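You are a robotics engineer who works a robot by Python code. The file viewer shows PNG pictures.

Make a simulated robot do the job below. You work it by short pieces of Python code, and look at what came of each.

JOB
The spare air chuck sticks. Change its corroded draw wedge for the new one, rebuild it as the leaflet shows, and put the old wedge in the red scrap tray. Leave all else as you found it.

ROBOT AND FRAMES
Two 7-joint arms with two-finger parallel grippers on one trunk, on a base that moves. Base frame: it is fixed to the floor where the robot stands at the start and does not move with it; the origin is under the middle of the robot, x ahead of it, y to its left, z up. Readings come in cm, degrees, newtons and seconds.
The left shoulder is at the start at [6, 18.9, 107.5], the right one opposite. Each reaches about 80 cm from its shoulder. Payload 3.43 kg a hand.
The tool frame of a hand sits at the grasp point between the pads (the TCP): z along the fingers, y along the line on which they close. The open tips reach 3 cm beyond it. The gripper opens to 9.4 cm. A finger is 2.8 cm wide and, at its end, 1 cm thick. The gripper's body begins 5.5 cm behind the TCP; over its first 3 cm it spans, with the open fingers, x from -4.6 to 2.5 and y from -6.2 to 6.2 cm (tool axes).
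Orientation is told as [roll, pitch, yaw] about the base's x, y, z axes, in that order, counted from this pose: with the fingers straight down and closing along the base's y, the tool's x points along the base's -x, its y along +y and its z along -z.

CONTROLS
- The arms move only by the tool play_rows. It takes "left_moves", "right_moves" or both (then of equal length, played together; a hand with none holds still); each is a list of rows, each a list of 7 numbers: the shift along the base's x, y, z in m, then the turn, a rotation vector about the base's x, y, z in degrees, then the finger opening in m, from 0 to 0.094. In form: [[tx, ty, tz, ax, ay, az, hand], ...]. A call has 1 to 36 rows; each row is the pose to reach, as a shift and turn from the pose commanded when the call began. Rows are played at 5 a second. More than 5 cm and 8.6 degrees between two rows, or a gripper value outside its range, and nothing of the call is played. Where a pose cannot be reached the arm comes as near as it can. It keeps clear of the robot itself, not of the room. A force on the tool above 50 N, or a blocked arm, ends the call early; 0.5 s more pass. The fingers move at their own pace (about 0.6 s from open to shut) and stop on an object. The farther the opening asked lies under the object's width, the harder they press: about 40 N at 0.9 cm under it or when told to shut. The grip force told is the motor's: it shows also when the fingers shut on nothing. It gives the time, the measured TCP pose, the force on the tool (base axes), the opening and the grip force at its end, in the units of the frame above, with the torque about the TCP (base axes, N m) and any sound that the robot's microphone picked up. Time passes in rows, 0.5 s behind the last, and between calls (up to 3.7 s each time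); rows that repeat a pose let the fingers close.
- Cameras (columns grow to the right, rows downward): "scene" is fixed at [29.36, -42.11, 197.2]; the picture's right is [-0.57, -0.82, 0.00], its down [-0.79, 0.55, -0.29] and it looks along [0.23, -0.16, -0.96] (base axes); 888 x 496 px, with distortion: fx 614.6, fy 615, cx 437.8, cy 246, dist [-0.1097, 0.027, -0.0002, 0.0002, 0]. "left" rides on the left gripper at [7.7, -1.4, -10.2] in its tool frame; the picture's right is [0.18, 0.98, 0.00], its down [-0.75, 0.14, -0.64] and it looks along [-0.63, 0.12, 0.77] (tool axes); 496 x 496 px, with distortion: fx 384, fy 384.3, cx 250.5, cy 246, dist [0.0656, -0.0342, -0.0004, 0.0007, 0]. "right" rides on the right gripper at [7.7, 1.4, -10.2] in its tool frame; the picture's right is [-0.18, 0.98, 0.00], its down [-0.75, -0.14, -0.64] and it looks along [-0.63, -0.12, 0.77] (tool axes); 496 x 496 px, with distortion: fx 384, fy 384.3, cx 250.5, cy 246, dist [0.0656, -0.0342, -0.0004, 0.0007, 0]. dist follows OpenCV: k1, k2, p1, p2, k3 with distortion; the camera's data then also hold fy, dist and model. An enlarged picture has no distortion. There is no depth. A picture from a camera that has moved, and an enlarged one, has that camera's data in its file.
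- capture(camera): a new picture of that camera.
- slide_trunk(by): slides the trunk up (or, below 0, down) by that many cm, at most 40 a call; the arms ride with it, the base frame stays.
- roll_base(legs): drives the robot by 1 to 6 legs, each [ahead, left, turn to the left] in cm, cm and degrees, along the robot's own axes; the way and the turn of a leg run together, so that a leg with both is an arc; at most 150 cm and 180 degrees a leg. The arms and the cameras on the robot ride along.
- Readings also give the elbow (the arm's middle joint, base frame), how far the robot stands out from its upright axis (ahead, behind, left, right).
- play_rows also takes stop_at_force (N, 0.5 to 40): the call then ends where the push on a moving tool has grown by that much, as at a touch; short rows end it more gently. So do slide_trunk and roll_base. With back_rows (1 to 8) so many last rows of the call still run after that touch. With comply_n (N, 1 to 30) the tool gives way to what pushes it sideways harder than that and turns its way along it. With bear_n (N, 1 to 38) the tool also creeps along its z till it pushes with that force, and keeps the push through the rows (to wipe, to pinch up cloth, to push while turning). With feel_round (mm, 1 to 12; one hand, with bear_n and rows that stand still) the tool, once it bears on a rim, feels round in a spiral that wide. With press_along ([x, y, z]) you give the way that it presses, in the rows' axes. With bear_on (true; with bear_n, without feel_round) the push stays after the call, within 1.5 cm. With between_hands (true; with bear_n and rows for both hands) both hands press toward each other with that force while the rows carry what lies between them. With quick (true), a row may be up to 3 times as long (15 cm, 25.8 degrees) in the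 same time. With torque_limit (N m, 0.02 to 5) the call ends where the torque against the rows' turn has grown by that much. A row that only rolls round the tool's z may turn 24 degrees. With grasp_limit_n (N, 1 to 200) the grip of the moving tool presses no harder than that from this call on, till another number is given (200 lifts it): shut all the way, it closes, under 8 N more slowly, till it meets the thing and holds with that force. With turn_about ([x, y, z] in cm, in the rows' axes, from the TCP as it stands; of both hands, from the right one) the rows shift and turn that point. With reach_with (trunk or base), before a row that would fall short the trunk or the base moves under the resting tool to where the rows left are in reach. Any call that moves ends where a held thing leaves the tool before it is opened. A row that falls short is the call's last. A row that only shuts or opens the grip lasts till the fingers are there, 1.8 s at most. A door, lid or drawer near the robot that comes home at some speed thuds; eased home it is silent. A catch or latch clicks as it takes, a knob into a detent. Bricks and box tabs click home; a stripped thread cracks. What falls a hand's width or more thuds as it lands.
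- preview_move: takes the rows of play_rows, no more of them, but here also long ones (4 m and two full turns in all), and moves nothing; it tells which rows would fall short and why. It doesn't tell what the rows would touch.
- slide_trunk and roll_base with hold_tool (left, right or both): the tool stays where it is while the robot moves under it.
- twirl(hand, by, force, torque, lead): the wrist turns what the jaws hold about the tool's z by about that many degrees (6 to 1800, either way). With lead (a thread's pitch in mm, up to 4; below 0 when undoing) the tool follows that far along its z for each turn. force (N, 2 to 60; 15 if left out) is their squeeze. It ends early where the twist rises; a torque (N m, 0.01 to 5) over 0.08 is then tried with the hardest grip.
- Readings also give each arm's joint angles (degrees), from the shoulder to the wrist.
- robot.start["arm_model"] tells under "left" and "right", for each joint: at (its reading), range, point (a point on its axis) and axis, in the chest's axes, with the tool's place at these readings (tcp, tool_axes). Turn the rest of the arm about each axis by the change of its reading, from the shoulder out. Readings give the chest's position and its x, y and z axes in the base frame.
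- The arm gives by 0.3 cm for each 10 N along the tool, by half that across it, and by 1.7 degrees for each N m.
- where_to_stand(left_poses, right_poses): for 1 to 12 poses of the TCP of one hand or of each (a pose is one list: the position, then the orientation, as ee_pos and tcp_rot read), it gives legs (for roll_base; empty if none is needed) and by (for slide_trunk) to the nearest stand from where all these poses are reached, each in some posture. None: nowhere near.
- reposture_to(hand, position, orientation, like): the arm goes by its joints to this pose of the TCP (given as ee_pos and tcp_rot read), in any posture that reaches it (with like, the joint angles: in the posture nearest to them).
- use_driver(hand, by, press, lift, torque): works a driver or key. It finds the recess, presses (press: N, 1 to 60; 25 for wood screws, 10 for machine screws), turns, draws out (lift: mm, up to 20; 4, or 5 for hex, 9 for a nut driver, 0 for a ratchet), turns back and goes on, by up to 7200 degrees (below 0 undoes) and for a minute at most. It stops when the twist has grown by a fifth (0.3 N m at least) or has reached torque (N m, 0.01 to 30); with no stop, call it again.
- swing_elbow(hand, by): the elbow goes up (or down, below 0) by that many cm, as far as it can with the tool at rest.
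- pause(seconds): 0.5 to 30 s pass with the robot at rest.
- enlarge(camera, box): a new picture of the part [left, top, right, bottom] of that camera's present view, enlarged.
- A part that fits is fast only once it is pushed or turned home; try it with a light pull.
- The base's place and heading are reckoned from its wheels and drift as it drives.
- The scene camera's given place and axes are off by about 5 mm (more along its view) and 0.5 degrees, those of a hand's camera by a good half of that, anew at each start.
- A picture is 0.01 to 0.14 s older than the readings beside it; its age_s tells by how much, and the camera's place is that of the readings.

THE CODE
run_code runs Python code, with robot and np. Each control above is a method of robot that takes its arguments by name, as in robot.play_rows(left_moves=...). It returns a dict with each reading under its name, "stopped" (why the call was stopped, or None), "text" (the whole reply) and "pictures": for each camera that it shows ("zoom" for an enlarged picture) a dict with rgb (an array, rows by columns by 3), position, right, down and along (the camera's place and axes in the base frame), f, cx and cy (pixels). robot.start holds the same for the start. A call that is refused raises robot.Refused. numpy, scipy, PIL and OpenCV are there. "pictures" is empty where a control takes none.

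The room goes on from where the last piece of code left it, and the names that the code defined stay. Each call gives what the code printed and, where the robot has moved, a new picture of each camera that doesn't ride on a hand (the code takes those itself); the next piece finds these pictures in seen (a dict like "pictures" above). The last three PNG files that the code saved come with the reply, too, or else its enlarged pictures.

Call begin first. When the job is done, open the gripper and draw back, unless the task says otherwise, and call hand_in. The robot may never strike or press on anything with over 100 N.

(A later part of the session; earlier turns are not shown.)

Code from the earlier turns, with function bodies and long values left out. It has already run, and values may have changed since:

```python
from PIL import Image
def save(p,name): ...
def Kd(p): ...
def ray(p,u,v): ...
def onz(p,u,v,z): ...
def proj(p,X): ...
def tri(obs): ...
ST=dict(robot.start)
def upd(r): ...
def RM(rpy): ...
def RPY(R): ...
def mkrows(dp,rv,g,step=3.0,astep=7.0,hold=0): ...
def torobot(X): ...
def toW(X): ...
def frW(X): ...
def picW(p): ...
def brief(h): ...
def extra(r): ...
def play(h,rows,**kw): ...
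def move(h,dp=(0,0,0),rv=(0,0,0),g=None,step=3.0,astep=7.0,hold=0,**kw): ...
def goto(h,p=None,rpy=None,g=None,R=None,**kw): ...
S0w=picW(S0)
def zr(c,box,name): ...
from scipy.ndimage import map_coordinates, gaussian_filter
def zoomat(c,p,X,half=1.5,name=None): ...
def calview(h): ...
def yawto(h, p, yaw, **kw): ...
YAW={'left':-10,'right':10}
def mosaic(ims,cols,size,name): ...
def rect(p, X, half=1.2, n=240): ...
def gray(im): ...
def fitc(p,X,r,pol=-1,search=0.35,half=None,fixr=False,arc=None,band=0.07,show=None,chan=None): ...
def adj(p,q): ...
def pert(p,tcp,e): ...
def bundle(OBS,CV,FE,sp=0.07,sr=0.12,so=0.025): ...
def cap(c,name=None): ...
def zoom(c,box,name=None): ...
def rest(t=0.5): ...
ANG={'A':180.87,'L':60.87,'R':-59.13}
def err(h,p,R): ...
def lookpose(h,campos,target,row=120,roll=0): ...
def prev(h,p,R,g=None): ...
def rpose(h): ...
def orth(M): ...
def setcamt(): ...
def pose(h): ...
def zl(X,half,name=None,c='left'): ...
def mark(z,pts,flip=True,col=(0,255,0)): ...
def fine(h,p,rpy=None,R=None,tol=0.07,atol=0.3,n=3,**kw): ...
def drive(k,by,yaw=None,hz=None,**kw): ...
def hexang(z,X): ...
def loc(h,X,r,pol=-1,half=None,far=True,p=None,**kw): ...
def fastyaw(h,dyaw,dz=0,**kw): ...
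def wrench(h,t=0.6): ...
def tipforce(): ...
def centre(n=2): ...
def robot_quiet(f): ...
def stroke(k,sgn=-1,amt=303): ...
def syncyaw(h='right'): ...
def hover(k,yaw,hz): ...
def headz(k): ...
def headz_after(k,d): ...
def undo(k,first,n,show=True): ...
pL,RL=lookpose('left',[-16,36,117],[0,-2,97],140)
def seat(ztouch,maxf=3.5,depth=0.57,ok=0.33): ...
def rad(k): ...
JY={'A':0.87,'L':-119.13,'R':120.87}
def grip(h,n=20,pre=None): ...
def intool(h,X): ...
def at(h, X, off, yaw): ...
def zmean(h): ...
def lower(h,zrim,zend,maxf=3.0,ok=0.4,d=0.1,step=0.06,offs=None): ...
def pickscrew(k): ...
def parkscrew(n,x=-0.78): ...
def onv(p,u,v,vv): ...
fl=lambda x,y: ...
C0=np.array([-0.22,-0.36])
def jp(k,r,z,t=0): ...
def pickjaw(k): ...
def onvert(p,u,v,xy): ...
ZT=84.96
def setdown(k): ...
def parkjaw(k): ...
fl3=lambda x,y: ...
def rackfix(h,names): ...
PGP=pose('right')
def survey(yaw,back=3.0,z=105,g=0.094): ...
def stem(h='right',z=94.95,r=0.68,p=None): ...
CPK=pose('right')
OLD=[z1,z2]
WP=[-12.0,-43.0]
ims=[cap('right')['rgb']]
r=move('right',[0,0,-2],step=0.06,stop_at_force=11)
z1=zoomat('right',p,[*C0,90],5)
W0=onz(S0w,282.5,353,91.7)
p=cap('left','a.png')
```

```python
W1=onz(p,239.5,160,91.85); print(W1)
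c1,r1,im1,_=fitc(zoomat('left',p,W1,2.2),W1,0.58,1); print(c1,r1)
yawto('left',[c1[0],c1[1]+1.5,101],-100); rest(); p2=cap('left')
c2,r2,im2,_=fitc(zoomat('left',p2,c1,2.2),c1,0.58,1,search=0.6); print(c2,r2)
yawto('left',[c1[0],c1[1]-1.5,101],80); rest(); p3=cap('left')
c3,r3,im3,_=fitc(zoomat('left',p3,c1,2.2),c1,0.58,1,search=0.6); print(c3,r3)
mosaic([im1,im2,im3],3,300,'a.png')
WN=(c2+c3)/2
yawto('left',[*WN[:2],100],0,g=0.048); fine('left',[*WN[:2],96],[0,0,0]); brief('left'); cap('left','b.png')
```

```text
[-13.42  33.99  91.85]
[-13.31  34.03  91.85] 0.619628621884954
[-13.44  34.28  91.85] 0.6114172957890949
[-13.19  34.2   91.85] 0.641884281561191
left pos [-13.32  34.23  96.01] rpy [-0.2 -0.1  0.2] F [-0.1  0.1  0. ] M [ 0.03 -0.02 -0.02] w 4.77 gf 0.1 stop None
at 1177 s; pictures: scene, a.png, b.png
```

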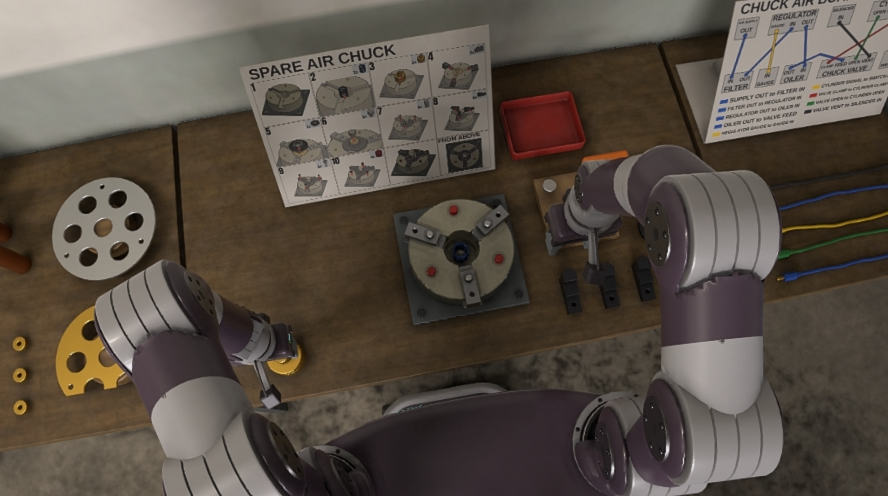

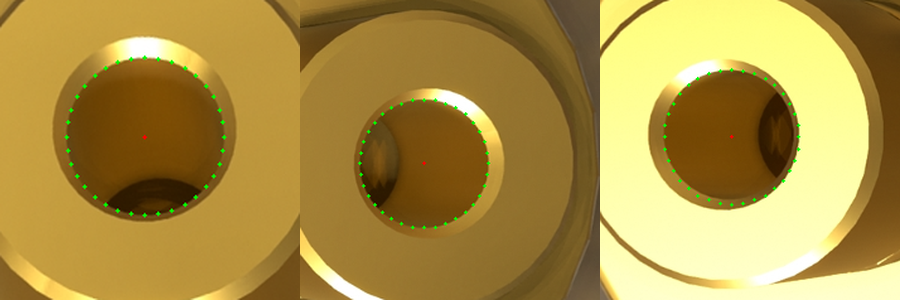

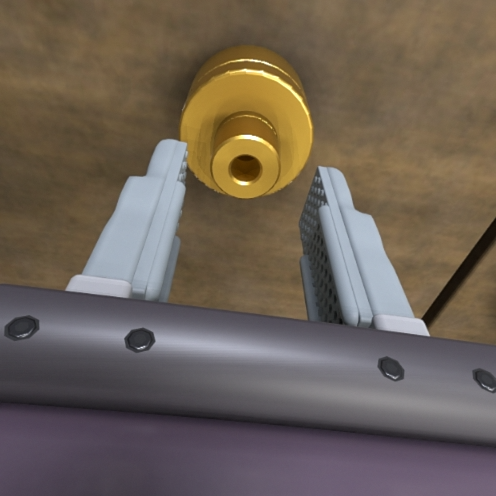

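```python
P=np.r_[WN[:2],92.6]
r=goto('left',P,[0,0,0],step=0.3,stop_at_force=4); assert not r['stopped']; fine('left',P,[0,0,0],stop_at_force=4)
grip('left',200,pre=0.036)
move('left',[0,0,3],step=0.4); brief('left')
NP=[-11.5,18.5]
goto('left',[*NP,95.5],[0,0,0],step=1.5); goto('left',[*NP,93.4],[0,0,0],step=0.7); brief('left')
r=move('left',[0,0,-2],step=0.06,stop_at_force=11); brief('left'); assert r['stopped']
NP=pose('left')[0]
move('left',g=0.036,hold=2); move('left',g=0.05,hold=2); move('left',[0,0,4],step=1); move('left',[0,0,12],g=0.094)
goto('left',[-10,40,116],[0,0,-20]); brief('left')
syncyaw(); yawto('right',[NP[0]-1,NP[1],104],0.87,g=0.046); fine('right',[NP[0],NP[1],97],[0,0,0.87]); brief('right')
p=cap('right','a.png'); c,im=loc('right',[*NP[:2],91.8],1.48,p=p); print(c); Image.fromarray(im).save('b.png')
```

```text
left pos [-13.23  34.24  92.7 ] rpy [ 0.2 -0.  -0.1] F [-0.5 -0.7 -0.8] M [-0.18  0.09 -0.08] w 2.97 gf 39.8 stop None
left pos [-13.48  34.19  95.6 ] rpy [0.1 0.1 0. ] F [ -0.7   0.3 -11.1] M [-0.01 -0.01 -0.01] w 2.97 gf 39.8 stop None
left pos [-11.47  18.46  93.67] rpy [ 0.  -0.4 -0.1] F [  0.4  -0.  -10.6] M [ 0.02 -0.01  0.  ] w 2.97 gf 40.0 stop None
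  >> stopped in row 22 (left hand): the force on the tool changed by as much as was asked; the commanded pose now lies on the row's line, as far along as the tool got
left pos [-11.46  18.28  92.62] rpy [-0.  -0.2 -0. ] F [  0.1  -1.2 -11.8] M [-0.02 -0.01  0.02] w 2.97 gf 39.7 stop stopped in row 22 (left hand): the force on the tool changed by as much as was asked; the commanded pose now lies on the row's line, as far along as the tool got
left pos [-10.02  39.98 116.3 ] rpy [ -0.2   0.1 -19.6] F [ 0.2 -0.5  0.8] M [ 0.02 -0.02  0.  ] w 9.37 gf 0.1 stop None
right pos [-11.45  18.15  96.88] rpy [ 0.1 -0.1  0.8] F [ 0.6  0.6 -0.1] M [-0.03 -0.   -0.02] w 4.63 gf 0.2 stop None
[-11.5   18.12  91.8 ]
at 1210 s; pictures: scene, a.png, b.png
```

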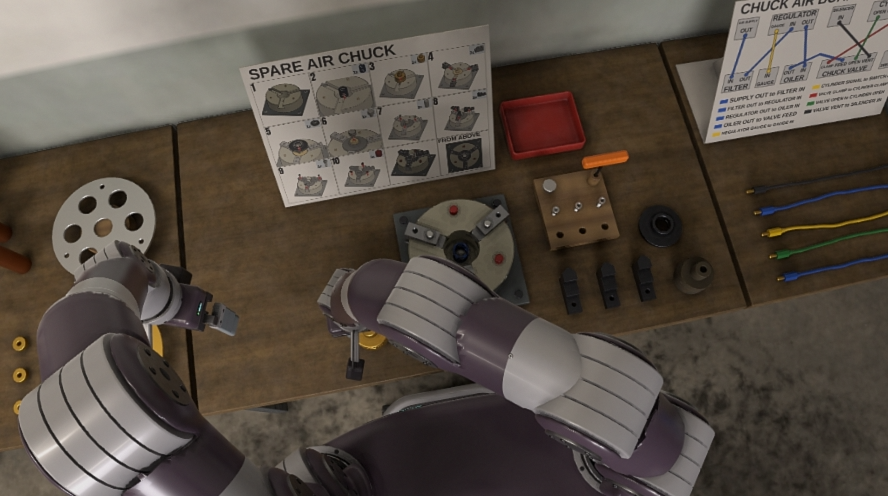

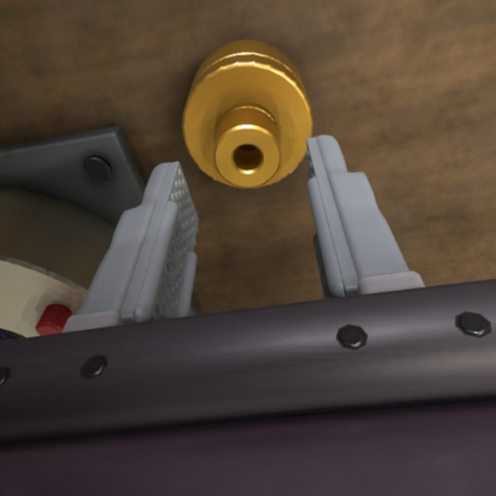

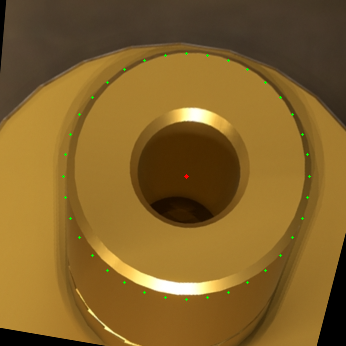

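```python
P=np.array([-11.43,18.1,92.62])
r=goto('right',P,[0,0,0.87],step=0.3,stop_at_force=4); assert not r['stopped']; fine('right',P,[0,0,0.87],stop_at_force=4)
grip('right',200,pre=0.036); WN_G=pose('right')
move('right',[0,0,3],step=0.4); move('right',[0,0,10],step=1.5); brief('right')
goto('right',[*C0,105.5],[0,0,0.87],step=1.5)
pL,RL=lookpose('left',[-6,36,112],[0,0,94],140); goto('left',pL,R=RL)
fine('right',[-0.28,-0.35,101.2],[0,0,0.87]); rest(); brief('right'); brief('left')
t,R=pose('right'); p=cap('right','b.png')
zt=WN_G[0][2]-91.9
z=zoomat('right',p,t+R@[0,0,zt],2.2); c,r_,im,_=fitc(z,t+R@[0,0,zt],0.72,0,search=0.3); print(intool('right',c),r_)
mosaic([im,mark(zl([*C0,93.5],5),[])],2,600,'a.png')
```

```text
right pos [-11.34  18.16  92.68] rpy [-0.1  0.2  0.8] F [1.5 2.3 0.3] M [0.   0.04 0.  ] w 2.94 gf 39.8 stop None
right pos [-11.33  18.13 105.76] rpy [-0.2  0.2  0.9] F [ -0.2   1.  -10.2] M [ 0.01 -0.05  0.01] w 2.94 gf 40.1 stop None
right pos [ -0.34  -0.31 101.16] rpy [0.2 0.2 0.9] F [ 0.2  0.1 -9.2] M [0.04 0.02 0.  ] w 2.94 gf 40.2 stop None
left pos [ -4.19  23.9  108.92] rpy [  8.9 -38.5 -94. ] F [ 1.  -0.4  0.6] M [ 0.01 -0.01 -0.05] w 9.37 gf 0.1 stop None
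[0.1  0.   0.78] 0.714312552685355
at 1231 s; pictures: scene, b.png, a.png
```

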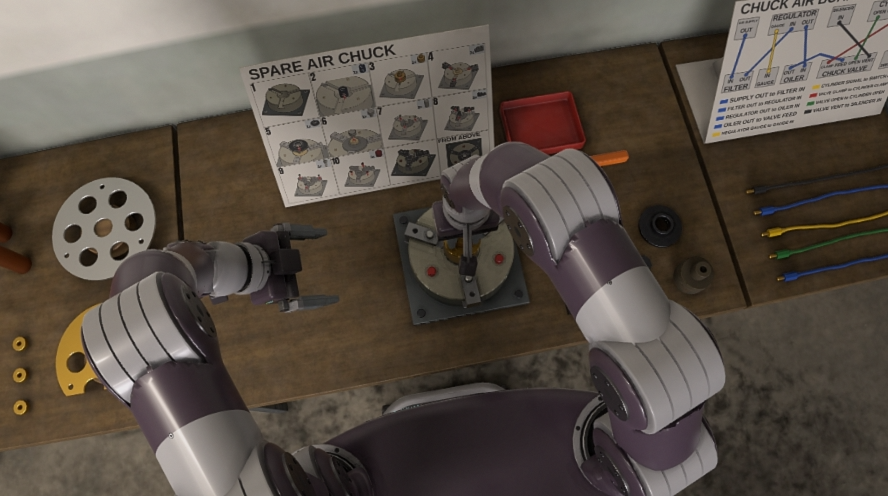

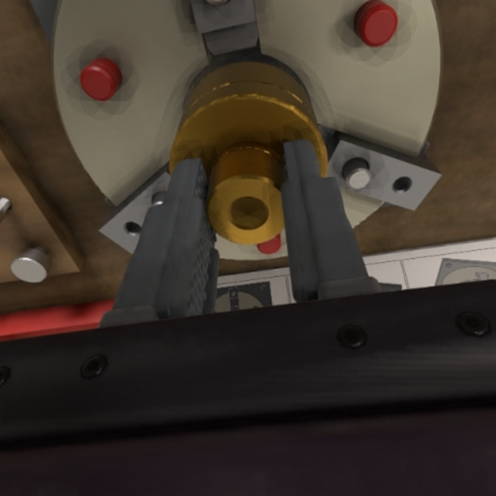

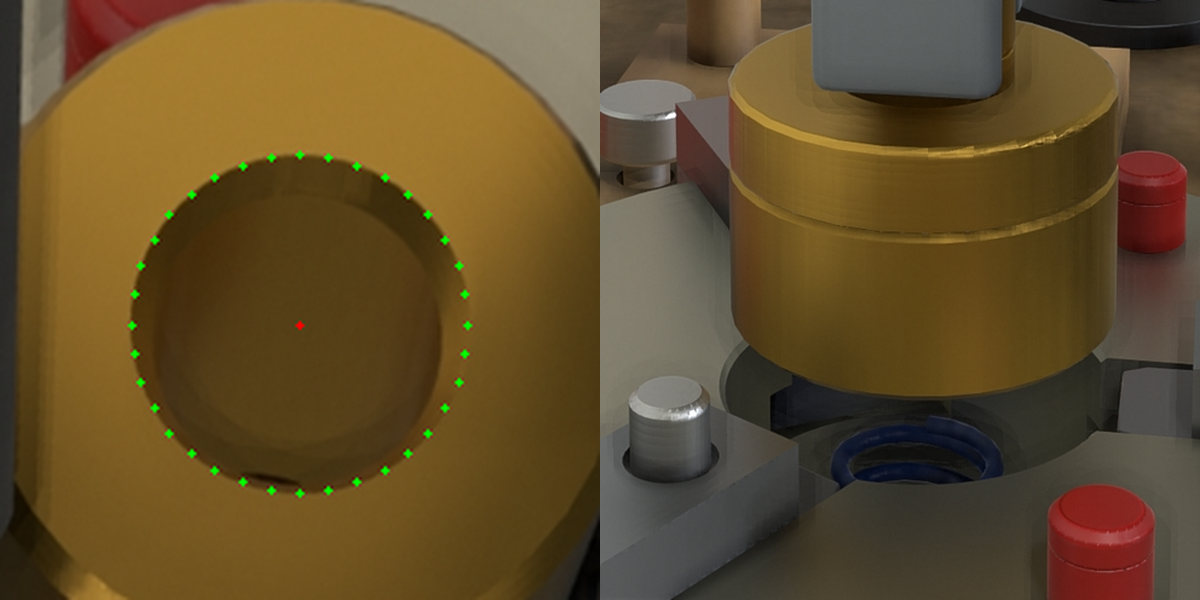

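```python
move('right',[0.12,-0.03,-0.8],step=0.3,hold=1); brief('right')
ims=[mark(zl([*C0,93],5),[])]
ok=lower('right',99.85,98.8,maxf=5); brief('right'); print(wrench('right'))
ims.append(mark(zl([*C0,93],5),[]))
mosaic(ims,2,600,'a.png')
```

```text
right pos [ -0.24  -0.36 100.53] rpy [0.1 0.3 0.9] F [-0.8  0.2 -9.5] M [ 0.    0.   -0.02] w 2.94 gf 40.2 stop None
rim at 99.68
in at try 1 z 98.84 free
right pos [-0.16 -0.25 98.8 ] rpy [0.1 0.1 0.9] F [ 1.5 -1.5 -9.6] M [-0.1  -0.04 -0.01] w 2.94 gf 40.8 stop None
(array([  1.68,  -1.55, -10.3 ]), array([-0.04, -0.05, -0.04]))
at 1243 s; pictures: scene, a.png
```

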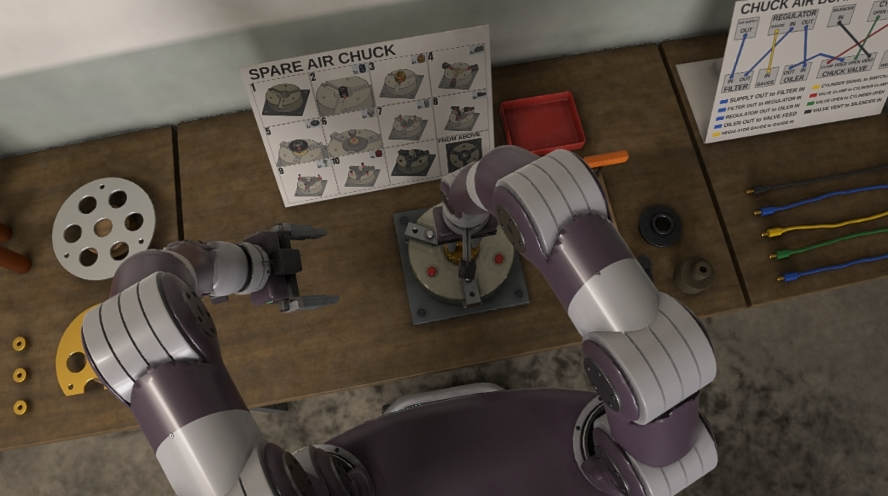

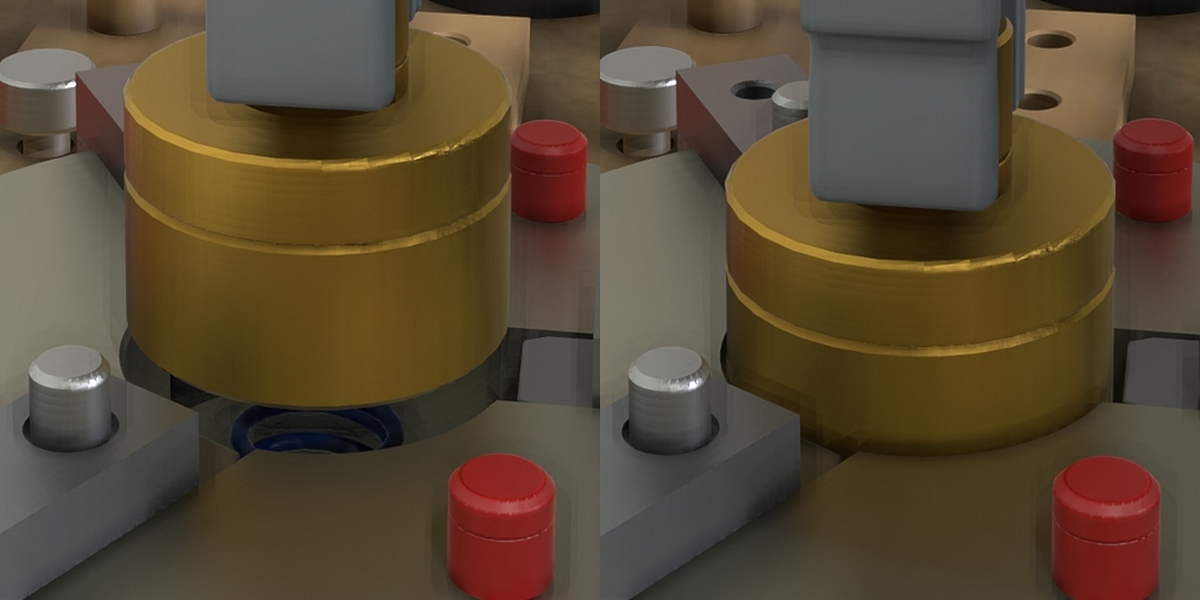

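```python
def relax(h,k=28,n=2,tol=0.8):
    for i in range(n):
        f,m=wrench(h)
        if np.abs(f[:2]).max()<tol: break
        move(h,[*np.clip(f[:2]/k,-0.15,0.15),0],hold=1)
    return f
for i in range(5):
    relax('right',n=1)
    r=move('right',[0,0,-0.8],step=0.06,stop_at_force=9); f,m=wrench('right'); print(pose('right')[0],f,m)
    if r['stopped'] or f[2]>0: break
mosaic([mark(zl([*C0,93],5),[])],1,600,'a.png')
```

```text
[-0.19 -0.43 97.84] [ -0.45   0.02 -10.3 ] [0.01 0.   0.04]
[-0.2  -0.37 97.04] [ -0.1   -0.26 -10.4 ] [-0.01  0.02 -0.01]
[-0.16 -0.47 96.36] [ -0.6    0.61 -10.4 ] [0.04 0.02 0.02]
[-0.27 -0.3  95.88] [-0.29 -0.57 -6.9 ] [-0.08  0.01  0.  ]
  >> stopped in row 6 (right hand): the force on the tool changed by as much as was asked; the commanded pose now lies on the row's line, as far along as the tool got
[-0.29 -0.29 95.88] [-0.02  0.54 -9.4 ] [-0.03 -0.   -0.01]
at 1265 s; pictures: scene, a.png
```

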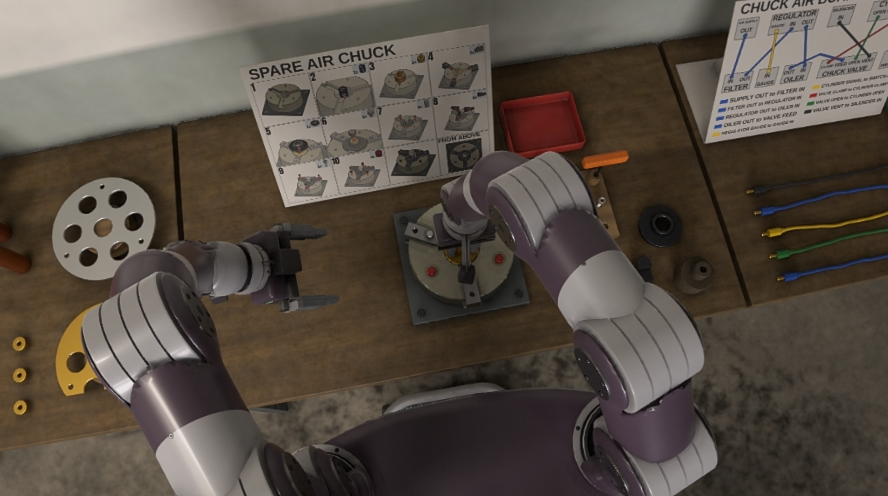

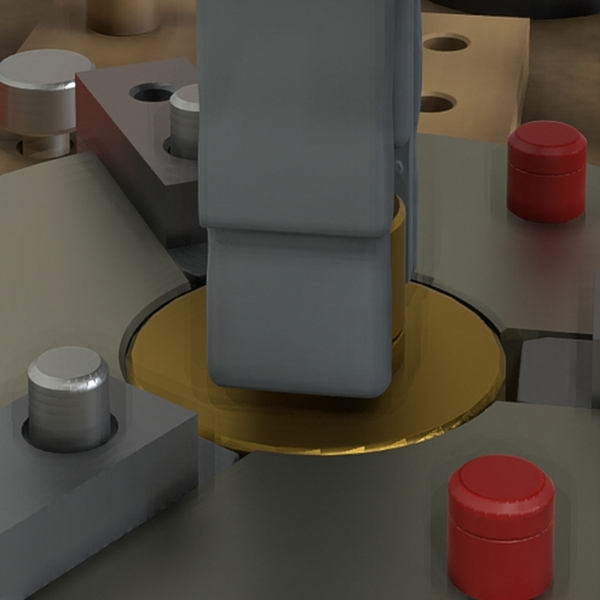

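```python
for i in range(4):
    move('right',[0,0,-0.15],step=0.05); f,m=wrench('right'); print(pose('right')[0],f)
    if f[2]>6: break
move('right',[0,0,0.2],step=0.05); print(wrench('right'))
move('right',g=0.036,hold=2); move('right',g=0.046,hold=2); move('right',[0,0,4],step=1); move('right',[0,0,3])
ims=[mark(zl([*C0,93],5),[])]
p,z=survey(70,1.0,103); z1=zoomat('right',p,[*C0,92.2],5.5)
p2,z=survey(10,1.0,103); z2=zoomat('right',p2,[*C0,92.2],5.5)
NEW=[z1,z2]
for name,zz in(('old',OLD),('new',NEW)):
    for z_ in zz:
        cb,rb,imb,_=fitc(z_,[*C0,92.15],3.3,0,search=0.3)
        cs_,rs,ims_,_=fitc(z_,[*C0,94.95],0.72,0,search=0.3)
        print(name,cb,rb,cs_-cb,rs)
mosaic(ims+[rect(z1,[*C0,92.15],5.5,500),rect(z2,[*C0,92.15],5.5,500)],3,500,'a.png')
```

```text
[-0.3  -0.27 95.87] [-0.56 -2.44 -5.2 ]
[-0.3  -0.29 95.87] [ 0.29  0.57 -0.6 ]
[-0.28 -0.3  95.87] [-2.39  0.69  4.5 ]
[-0.28 -0.3  95.87] [-3.18  0.01 11.3 ]
(array([-3.14,  0.9 ,  5.5 ]), array([-0.02,  0.06,  0.05]))
old [-0.19 -0.37 92.15] 3.1321541141889218 [-0.1  -0.06  2.8 ] 0.6768373160442215
old [-0.35 -0.19 92.15] 3.183799216441196 [ 0.01 -0.08  2.8 ] 0.6781537507185581
new [-0.21 -0.44 92.15] 3.0984357454487568 [-0.05 -0.03  2.8 ] 0.6829037186891598
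new [-0.29 -0.32 92.15] 3.095106763827279 [-0.08 -0.    2.8 ] 0.7126558980066178
at 1282 s; pictures: scene, a.png
```

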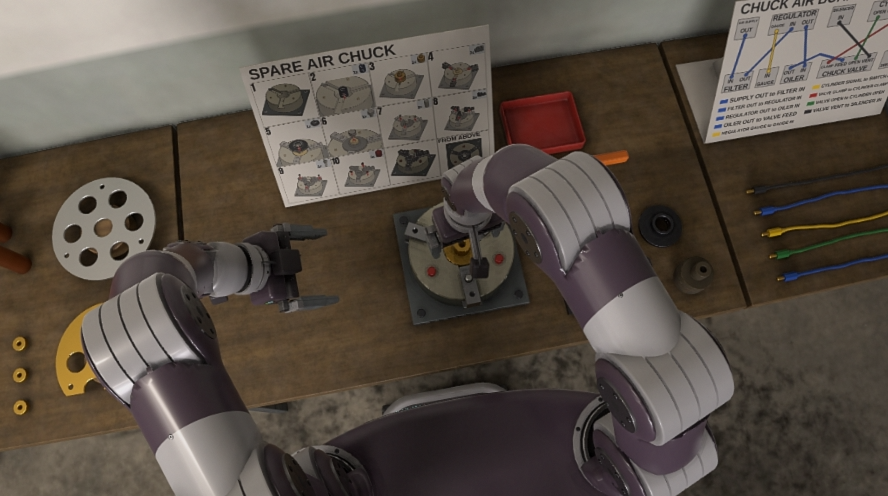

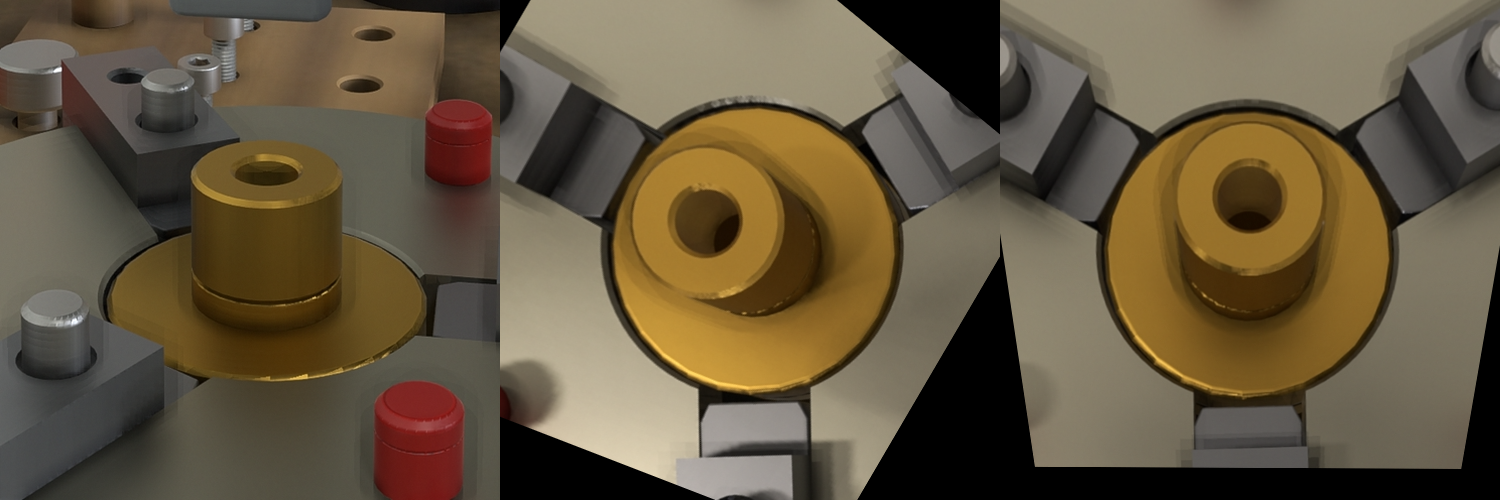

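```python
def radii(P):
    A=[];b=[]
    for k in 'ALR':
        e=rad(k)[:2];n=np.array([-e[1],e[0]]);A.append(n);b.append(n@P[k][:2])
    c=np.linalg.lstsq(np.array(A),np.array(b),rcond=None)[0]
    return c,{k:round(float((P[k][:2]-c)@rad(k)[:2]),3) for k in 'ALR'}
def mjsurvey(views,zz=93.37,r0=0.5,pol=0,rr=8.8,**kw):
    out=[];ims=[]
    for yaw,back,z in views:
        p,_=survey(yaw,back,z);P={}
        for k in 'ALR':
            X=jp(k,rr,zz);z_=zoomat('right',p,X,1.2)
            if z_ is None: break
            c,r_,im,sc=fitc(z_,X,r0,pol,search=0.35,**kw);P[k]=c;ims.append(im)
        if len(P)==3: print(yaw,radii(P),round(r_,3)); out.append(P)
    return out,ims
out,ims=mjsurvey([(-50,5,109),(70,5,109),(10,7,108)])
mosaic(ims,3,250,'a.png')
```

```text
-50 (array([-0.26, -0.38]), {'A': 8.855, 'L': 8.747, 'R': 8.841}) 0.511
70 (array([-0.16, -0.28]), {'A': 8.905, 'L': 8.78, 'R': 8.887}) 0.517
10 (array([-0.46, -0.28]), {'A': 8.831, 'L': 8.742, 'R': 8.858}) 0.513
at 1292 s; pictures: scene, a.png
```

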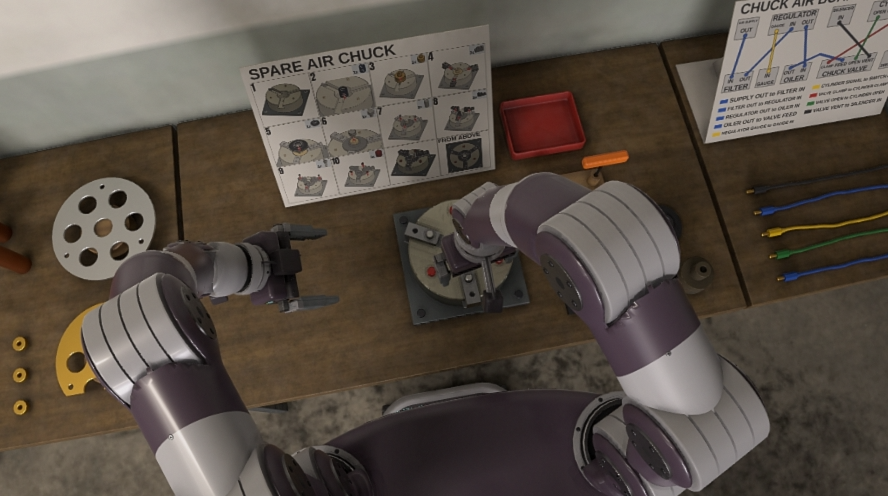

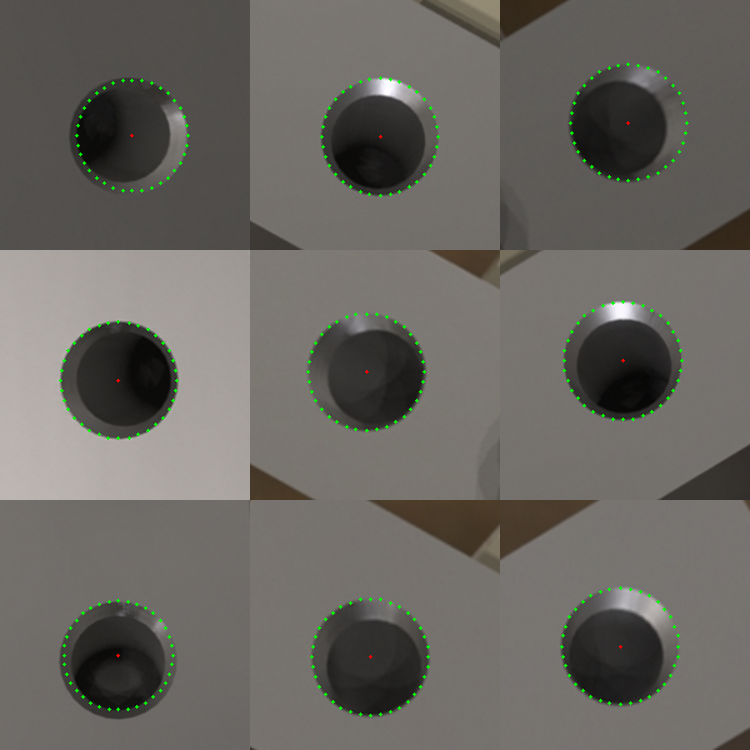

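```python
def nudge(k,zt=95.3,fmax=7):
    syncyaw(); move('right',[0,0,104-rpose('right')[0][2]])
    P=jp(k,12.5,zt)
    yawto('right',[*P[:2],104],JY[k],g=0.0,grasp_limit_n=15)
    r=goto('right',P,[0,0,JY[k]],step=0.8,stop_at_force=4); assert not r['stopped']
    fine('right',P,[0,0,JY[k]]); e=rad(k)
    for i in range(14):
        move('right',-e*(0.3 if i==0 else 0.1),step=0.1); f,m=wrench('right')
        rr=(pose('right')[0]-np.r_[C0,0])@e; print(k,round(rr,2),round(f@e,1),end=' | ')
        if f@e>fmax: break
    print()
    move('right',e*1.0,step=0.3); move('right',[0,0,104-zt])
nudge('A')
out,ims=mjsurvey([(70,5,109),(10,7,108)])
```

```text
A 12.11 -0.1 | A 12.1 -0.2 | A 12.04 0.9 | A 12.04 1.0 | A 11.87 0.3 | A 11.78 1.9 | A 11.64 3.6 | A 11.62 4.4 | A 11.66 6.1 | A 11.59 6.9 | A 11.6 9.9 | 
70 (array([-0.21, -0.32]), {'A': 8.64, 'L': 8.738, 'R': 8.897}) 0.516
10 (array([-0.43, -0.19]), {'A': 8.621, 'L': 8.714, 'R': 8.882}) 0.512
at 1320 s; pictures: scene, 1673_zoom.png, 1674_zoom.png, 1675_zoom.png
```

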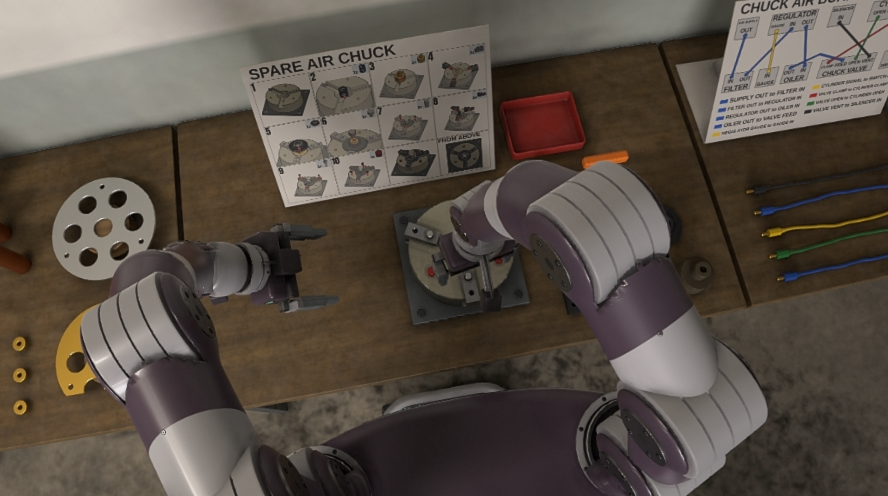

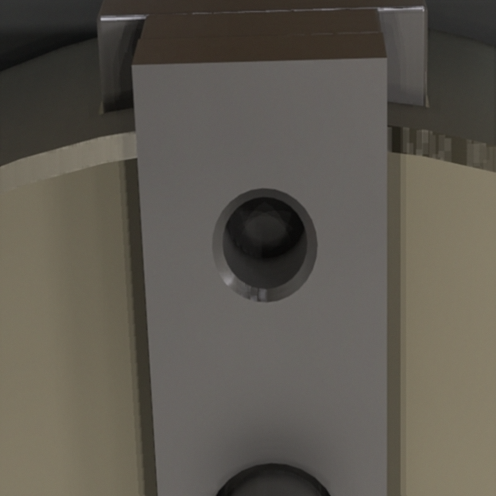

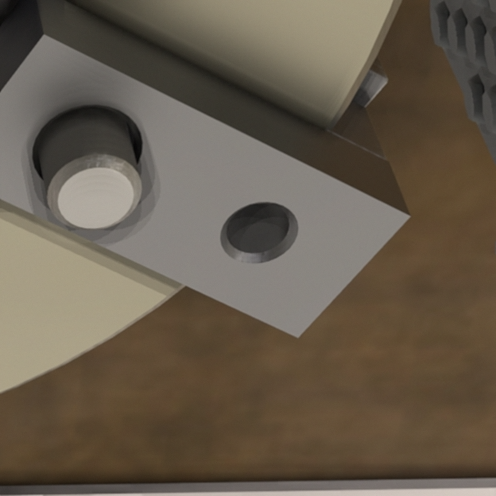

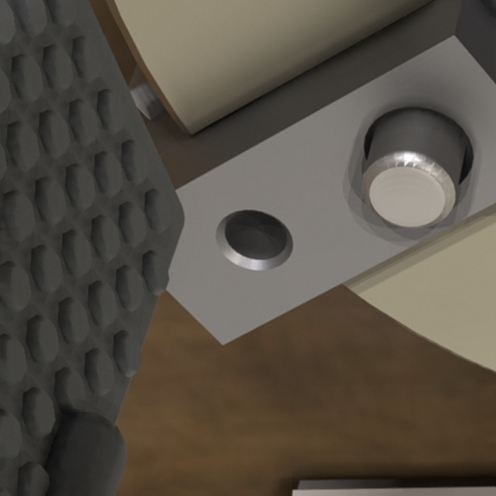

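```python
def bodyref(k,zz,rr=8.8,r0=0.51,pol=0,p=None):
    """radius of the jaw's hole, measured against the body's rim in the same picture"""
    p=p or cap('right'); X=jp(k,rr,zz); z_=zoomat('right',p,X,3.6)
    c,r_,im,sc=fitc(z_,X,r0,pol,search=0.4,fixr=True)
    return c,z_,im
def slide(k,d,zt=95.4,rr=8.9,w=0.038):
    syncyaw(); move('right',[0,0,104-rpose('right')[0][2]])
    P=jp(k,rr,zt); e=rad(k); n=np.array([-e[1],e[0],0])
    yawto('right',[*P[:2],104],JY[k],g=w)
    goto('right',P+[0,0,4],[0,0,JY[k]],step=1.5)
    r=goto('right',P,[0,0,JY[k]],step=0.4,stop_at_force=4); assert not r['stopped']
    fine('right',P,[0,0,JY[k]])
    robot_quiet(lambda:grip('right',10,pre=w-0.008))
    f,m=wrench('right'); move('right',n*np.clip((f@n)/28,-.15,.15),hold=1)
    # watch a fixed mark (a red cap's edge or the body's rim) from the hand camera while the jaw rides with the hand
    p=cap('right'); z0=zoom('right',[100,40,400,340]); t0=pose('right')[0]
    return z0,t0
z0,t0=slide('A',0.16); save(z0,'a.png'); brief('right')
```

```text
right pos [-8.96 -0.54 95.55] rpy [-0.1  0.   0.9] F [ 0.2 -0.1  2.3] M [-0.01 -0.06  0.  ] w 2.39 gf 11.6 stop None
at 1333 s; pictures: scene, a.png
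```

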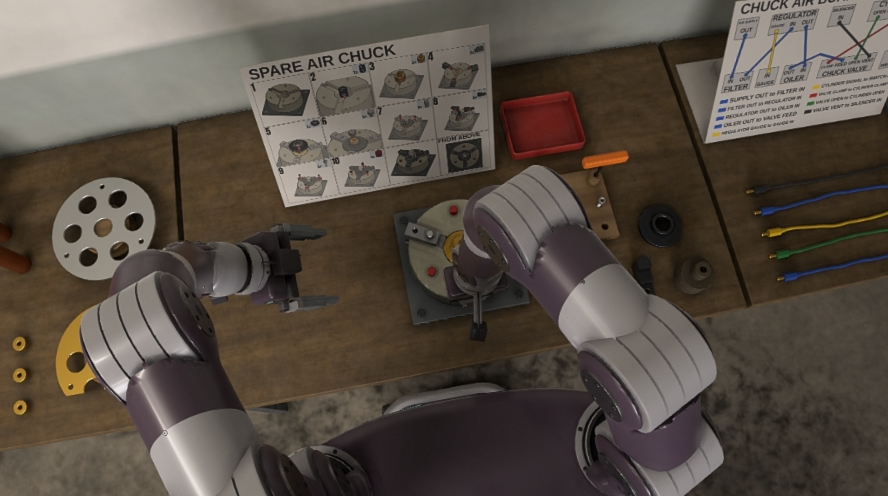

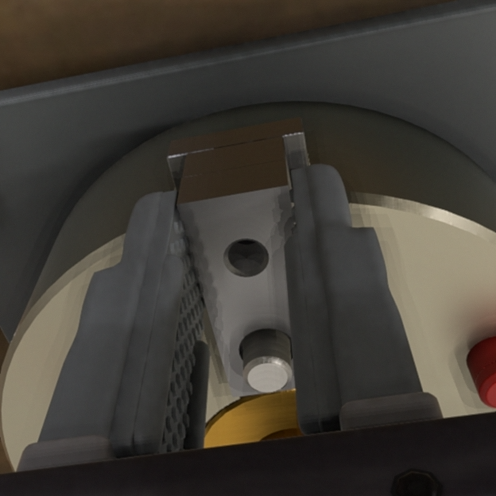

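```python
def rimgap(k,zz=93.37,r0=0.51,pol=0):
    z=zoom('right',[100,40,400,340])
    c,r_,im,sc=fitc(z,jp(k,8.75,zz),r0,pol,search=0.35,fixr=True)
    g=gray(z['rgb']); rs=np.arange(8.5,9.6,0.01); out=[]
    for side in(-1,1):
        prof=0
        for da in np.arange(24,34,1.0):
            a=np.radians(ANG[k]+side*da); P=np.c_[C0[0]+rs*np.cos(a),C0[1]+rs*np.sin(a),np.full(len(rs),92.1)]
            uv=proj(z,P); prof=prof+map_coordinates(g,[uv[:,1],uv[:,0]],order=1)
        d=np.gradient(gaussian_filter(prof,2)); out.append(rs[d.argmin()]-9.05)
    shift=np.mean(out)/np.cos(np.radians(28.5))
    return float((c-np.r_[C0,0])@rad(k)-shift),np.round(out,2)
def shiftjaw(k,d,**kw):
    r0,o=rimgap(k,**kw); print('start',round(r0,3),o); e=rad(k)
    for i in range(8):
        r1,o=rimgap(k,**kw) if i else (r0,o)
        rem=r0+d-r1; print(' ',round(r1-r0,3),o,round(wrench('right')[0]@e,1))
        if abs(rem)<0.025: break
        move('right',e*np.clip(rem*0.9+0.015*np.sign(rem),-0.1,0.1),hold=1)
    move('right',g=GRW+0.004,hold=2); move('right',g=GRW+0.014,hold=2); move('right',[0,0,3],step=0.6)
GRW=0.024
shiftjaw('A',0.16)
slide('R',0); shiftjaw('R',-0.09)
out,ims=mjsurvey([(70,5,109),(10,7,108),(-50,5,109)],fixr=True,r0=0.515); mosaic(ims,3,200,'a.png')
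```

```text
start 8.087 [0.43 0.48]
  0.0 [0.43 0.48] -0.3
  0.049 [0.44 0.49] -2.5
  0.201 [0.38 0.36] -1.5
  0.201 [0.38 0.36] 2.0
  0.202 [0.38 0.36] 1.7
  0.197 [0.38 0.36] 2.6
  0.203 [0.4  0.45] 2.6
  0.206 [0.4  0.45] 1.8
start 8.617 [0.34 0.31]
  0.0 [0.34 0.31] 1.9
  -0.04 [0.34 0.3 ] 3.2
  -0.085 [0.29 0.32] 3.1
70 (array([-0.18, -0.2 ]), {'A': 8.668, 'L': 8.759, 'R': 8.813}) 0.515
10 (array([-0.39, -0.42]), {'A': 8.626, 'L': 8.692, 'R': 8.789}) 0.515
-50 (array([-0.2 , -0.39]), {'A': 8.678, 'L': 8.756, 'R': 8.832}) 0.515
at 1374 s; pictures: scene, a.png
```

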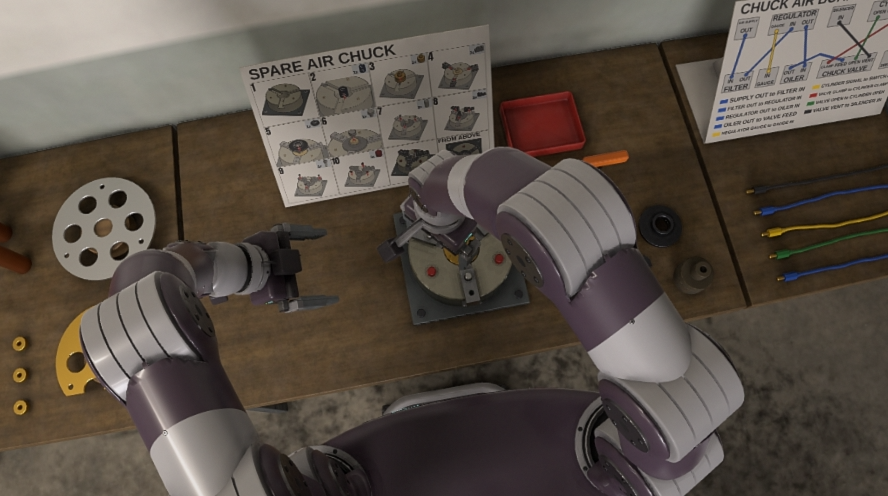

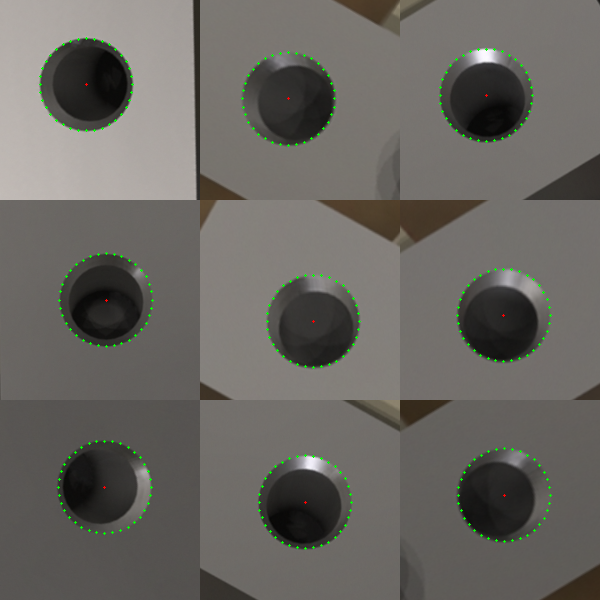

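```python
syncyaw(); move('right',[0,0,max(0,105-rpose('right')[0][2])])
t0=CPK[0]
yawto('right',[*t0[:2],105],0.87,g=0.058); goto('right',[*t0[:2],93],[0,0,0.87],hold=1)
p=cap('right'); X=np.r_[t0[:2],ZT+2.05]; z=zoomat('right',p,X,3); c,r_,im,_=fitc(z,X,1.62,1,search=0.4); print(c,r_,t0); ims=[im]
P=np.r_[t0[:2]*0.5+c[:2]*0.5,89.2]
r=goto('right',P+[0,0,0.2],[0,0,0.87],step=0.3,stop_at_force=4); assert not r['stopped']; fine('right',P,[0,0,0.87],stop_at_force=4)
grip('right',30,pre=0.048); CG2=pose('right')
move('right',[0,0,2],step=0.4); move('right',[0,0,13],step=2); brief('right')
t,R=pose('right'); p=cap('right'); X=t+R@[0,0,CG2[0][2]-ZT-2.05]; z=zoomat('right',p,X,3); c,r_,im,_=fitc(z,X,1.65,0,search=0.3); print(intool('right',c),r_); ims.append(im)
goto('right',[*C0,104],[0,0,0.87],step=2.5); goto('right',[-0.26,-0.33,100.2],[0,0,0.87],step=1); fine('right',[-0.26,-0.33,99.8],[0,0,0.87]); brief('right')
p=cap('right'); ims.append(zoomat('right',p,[*C0,96.5],4)['rgb']); ims.append(mark(zl([*C0,95],5),[]))
mosaic(ims,2,550,'a.png')
```

```text
[ -1.1  -40.18  87.01] 1.5556412881881985 [ -0.74 -40.09  89.22]
right pos [ -0.92 -40.1   89.45] rpy [ 0.1 -0.2  0.7] F [-0.1  0.9  0.6] M [-0.11 -0.04  0.01] w 4.17 gf 28.1 stop None
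right pos [ -0.73 -39.93 104.59] rpy [-0.1 -0.3  0.8] F [-0.9  0.8 -3.7] M [ 0.01  0.02 -0.03] w 4.17 gf 28.5 stop None
[ 0.17 -0.01  2.44] 1.5318962795546907
right pos [-0.33 -0.21 99.85] rpy [ 0.2 -0.3  0.8] F [ 0.2  0.2 -3.6] M [0. 0. 0.] w 4.17 gf 27.5 stop None
at 1398 s; pictures: scene, a.png
```

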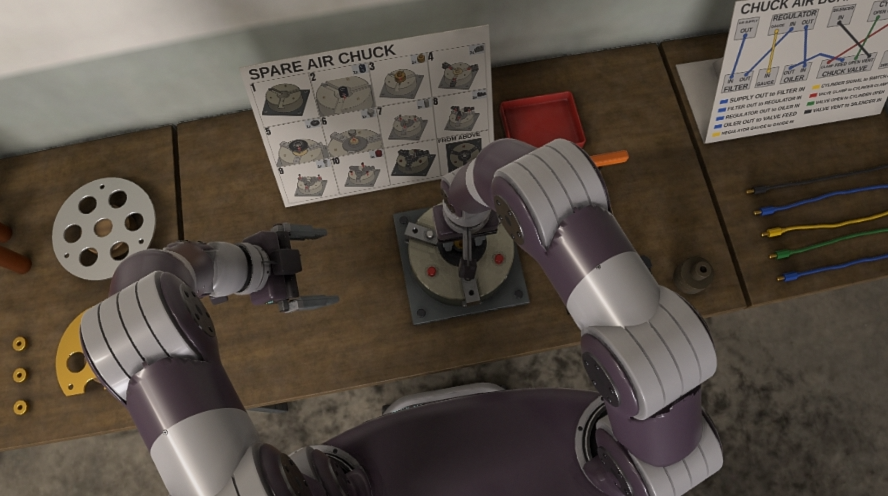

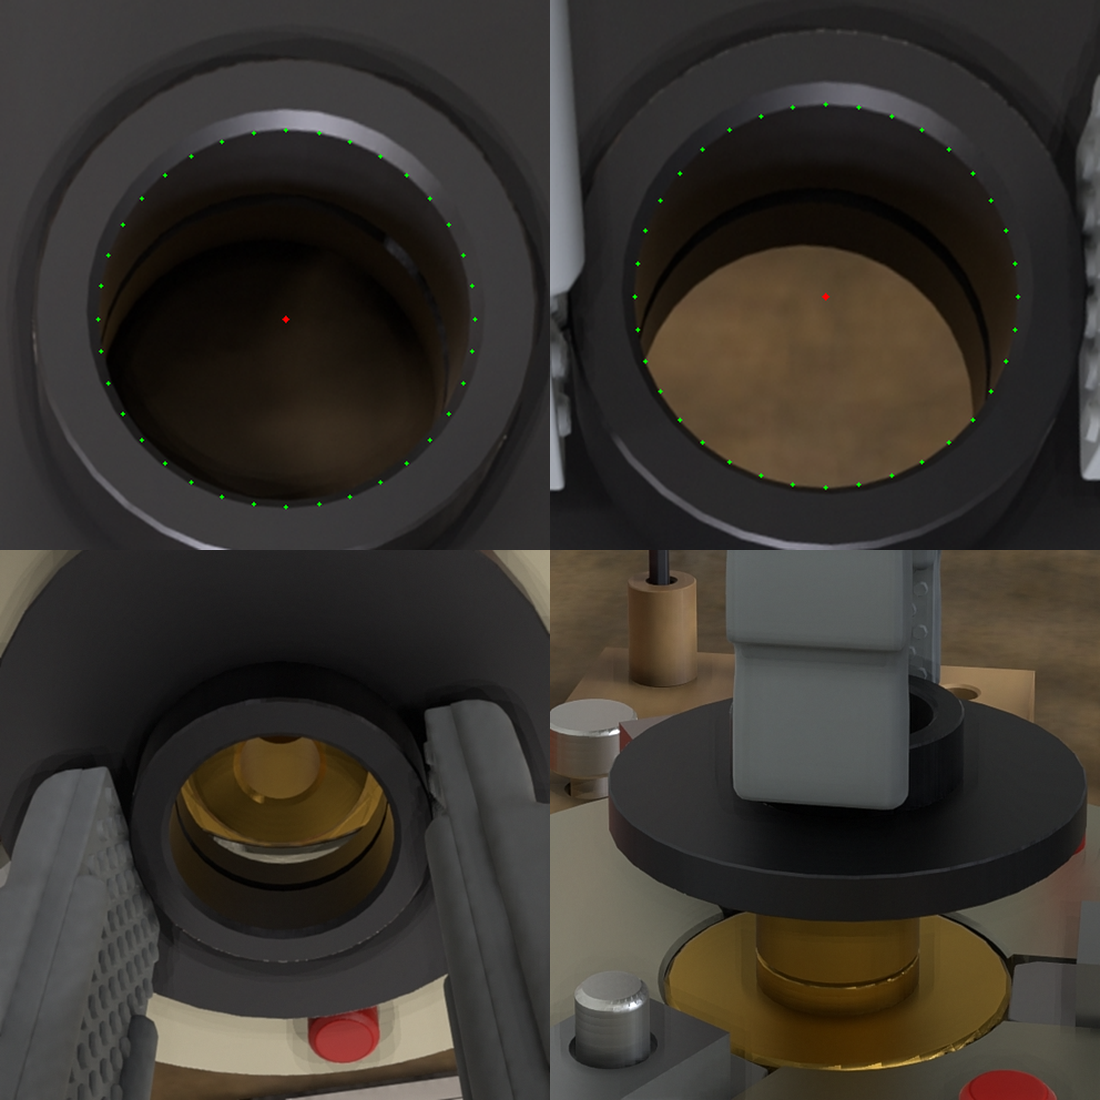

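```python
move('right',[0.18,-0.1,0],hold=1); brief('right')
ims=[mark(zl([*C0,95],5),[])]
ok=lower('right',99.3,98.3,maxf=4); brief('right')
if ok:
    for i in range(4):
        relax('right',n=1)
        r=move('right',[0,0,-0.8],step=0.06,stop_at_force=7); f,m=wrench('right'); print(pose('right')[0],f,m)
        if r['stopped'] or f[2]>2: break
ims.append(mark(zl([*C0,94],5),[]))
mosaic(ims,2,550,'a.png')
```

```text
right pos [-0.13 -0.28 99.9 ] rpy [ 0.3 -0.3  0.7] F [ 0.2  0.1 -4.9] M [-0.02 -0.03 -0.01] w 4.17 gf 28.2 stop None
in at try 0 z 98.37 free
right pos [-0.14 -0.35 98.34] rpy [0.1 0.1 0.7] F [ 1.3 -1.4 -3.4] M [-0.05 -0.09  0.  ] w 4.17 gf 27.9 stop None
[ 0.08 -0.34 97.52] [-2.58  1.37 -3.  ] [0.04 0.06 0.  ]
[-0.17 -0.45 96.77] [ 0.79  0.68 -3.8 ] [ 0.02 -0.01  0.01]
  >> stopped in row 8 (right hand): the force on the tool changed by as much as was asked; the commanded pose now lies on the row's line, as far along as the tool got
[-0.17 -0.47 96.61] [-0.63  0.92 -4.3 ] [ 0.02 -0.    0.03]
at 1417 s; pictures: scene, a.png
```

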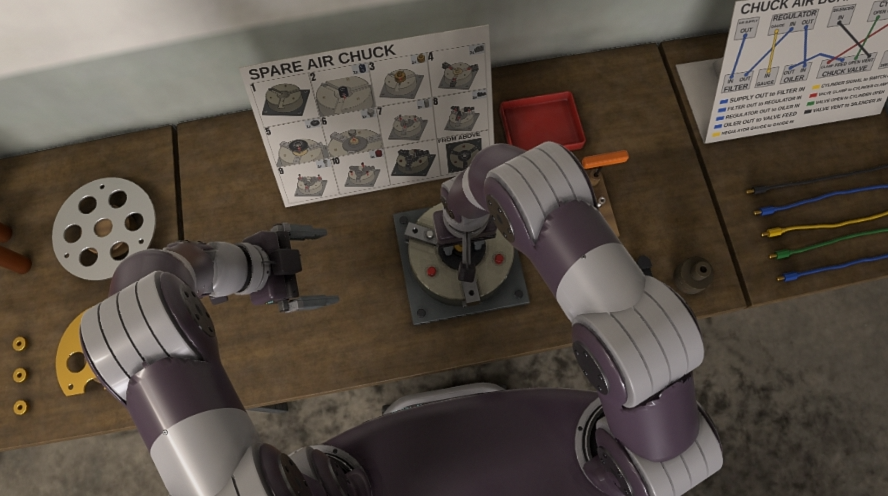

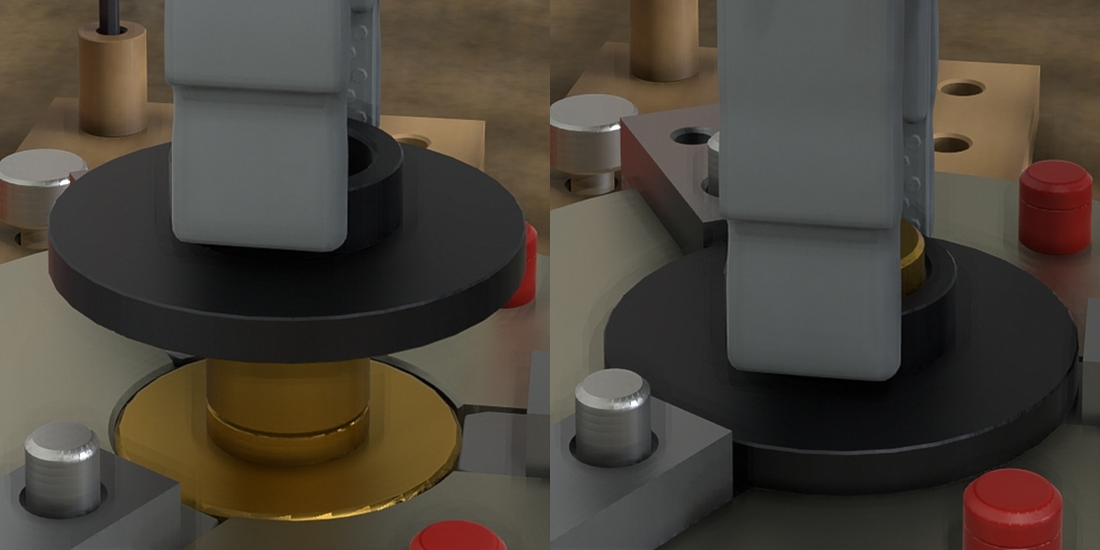

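```python
def presshome(h,fz=6,n=5):
    for i in range(n):
        move(h,[0,0,-0.13],step=0.05); f,m=wrench(h); print(' ',round(zmean(h),2),f)
        if f[2]>fz: break
    move(h,[0,0,0.03*max(0,f[2])],step=0.05)
presshome('right')
move('right',g=0.047,hold=2); move('right',g=0.056,hold=2); move('right',[0,0,3.5],step=0.7); move('right',[0,0,5])
ims=[mark(zl([*C0,94],5),[])]
t0=PGP[0]; syncyaw()
yawto('right',[*t0[:2],105],90.87,g=0.038); goto('right',[*t0[:2],94],[0,0,90.87],step=1.5,stop_at_force=5); rest()
X=np.array([10.0,-19.8,PGP[0][2]-1.85]); c,im=loc('right',X,1.27,far=False,search=0.35); print(c,t0); ims.append(im)
ims.append(cap('right')['rgb'])
mosaic(ims,3,500,'a.png')
```

```text
96.62 [-1.29  2.16  3.1 ]
  96.58 [-1.44 -1.19  5.4 ]
  96.56 [-0.42 -2.49  8.5 ]
[ 10.01 -19.71  88.96] [ 10.   -19.97  90.81]
at 1436 s; pictures: scene, a.png
```

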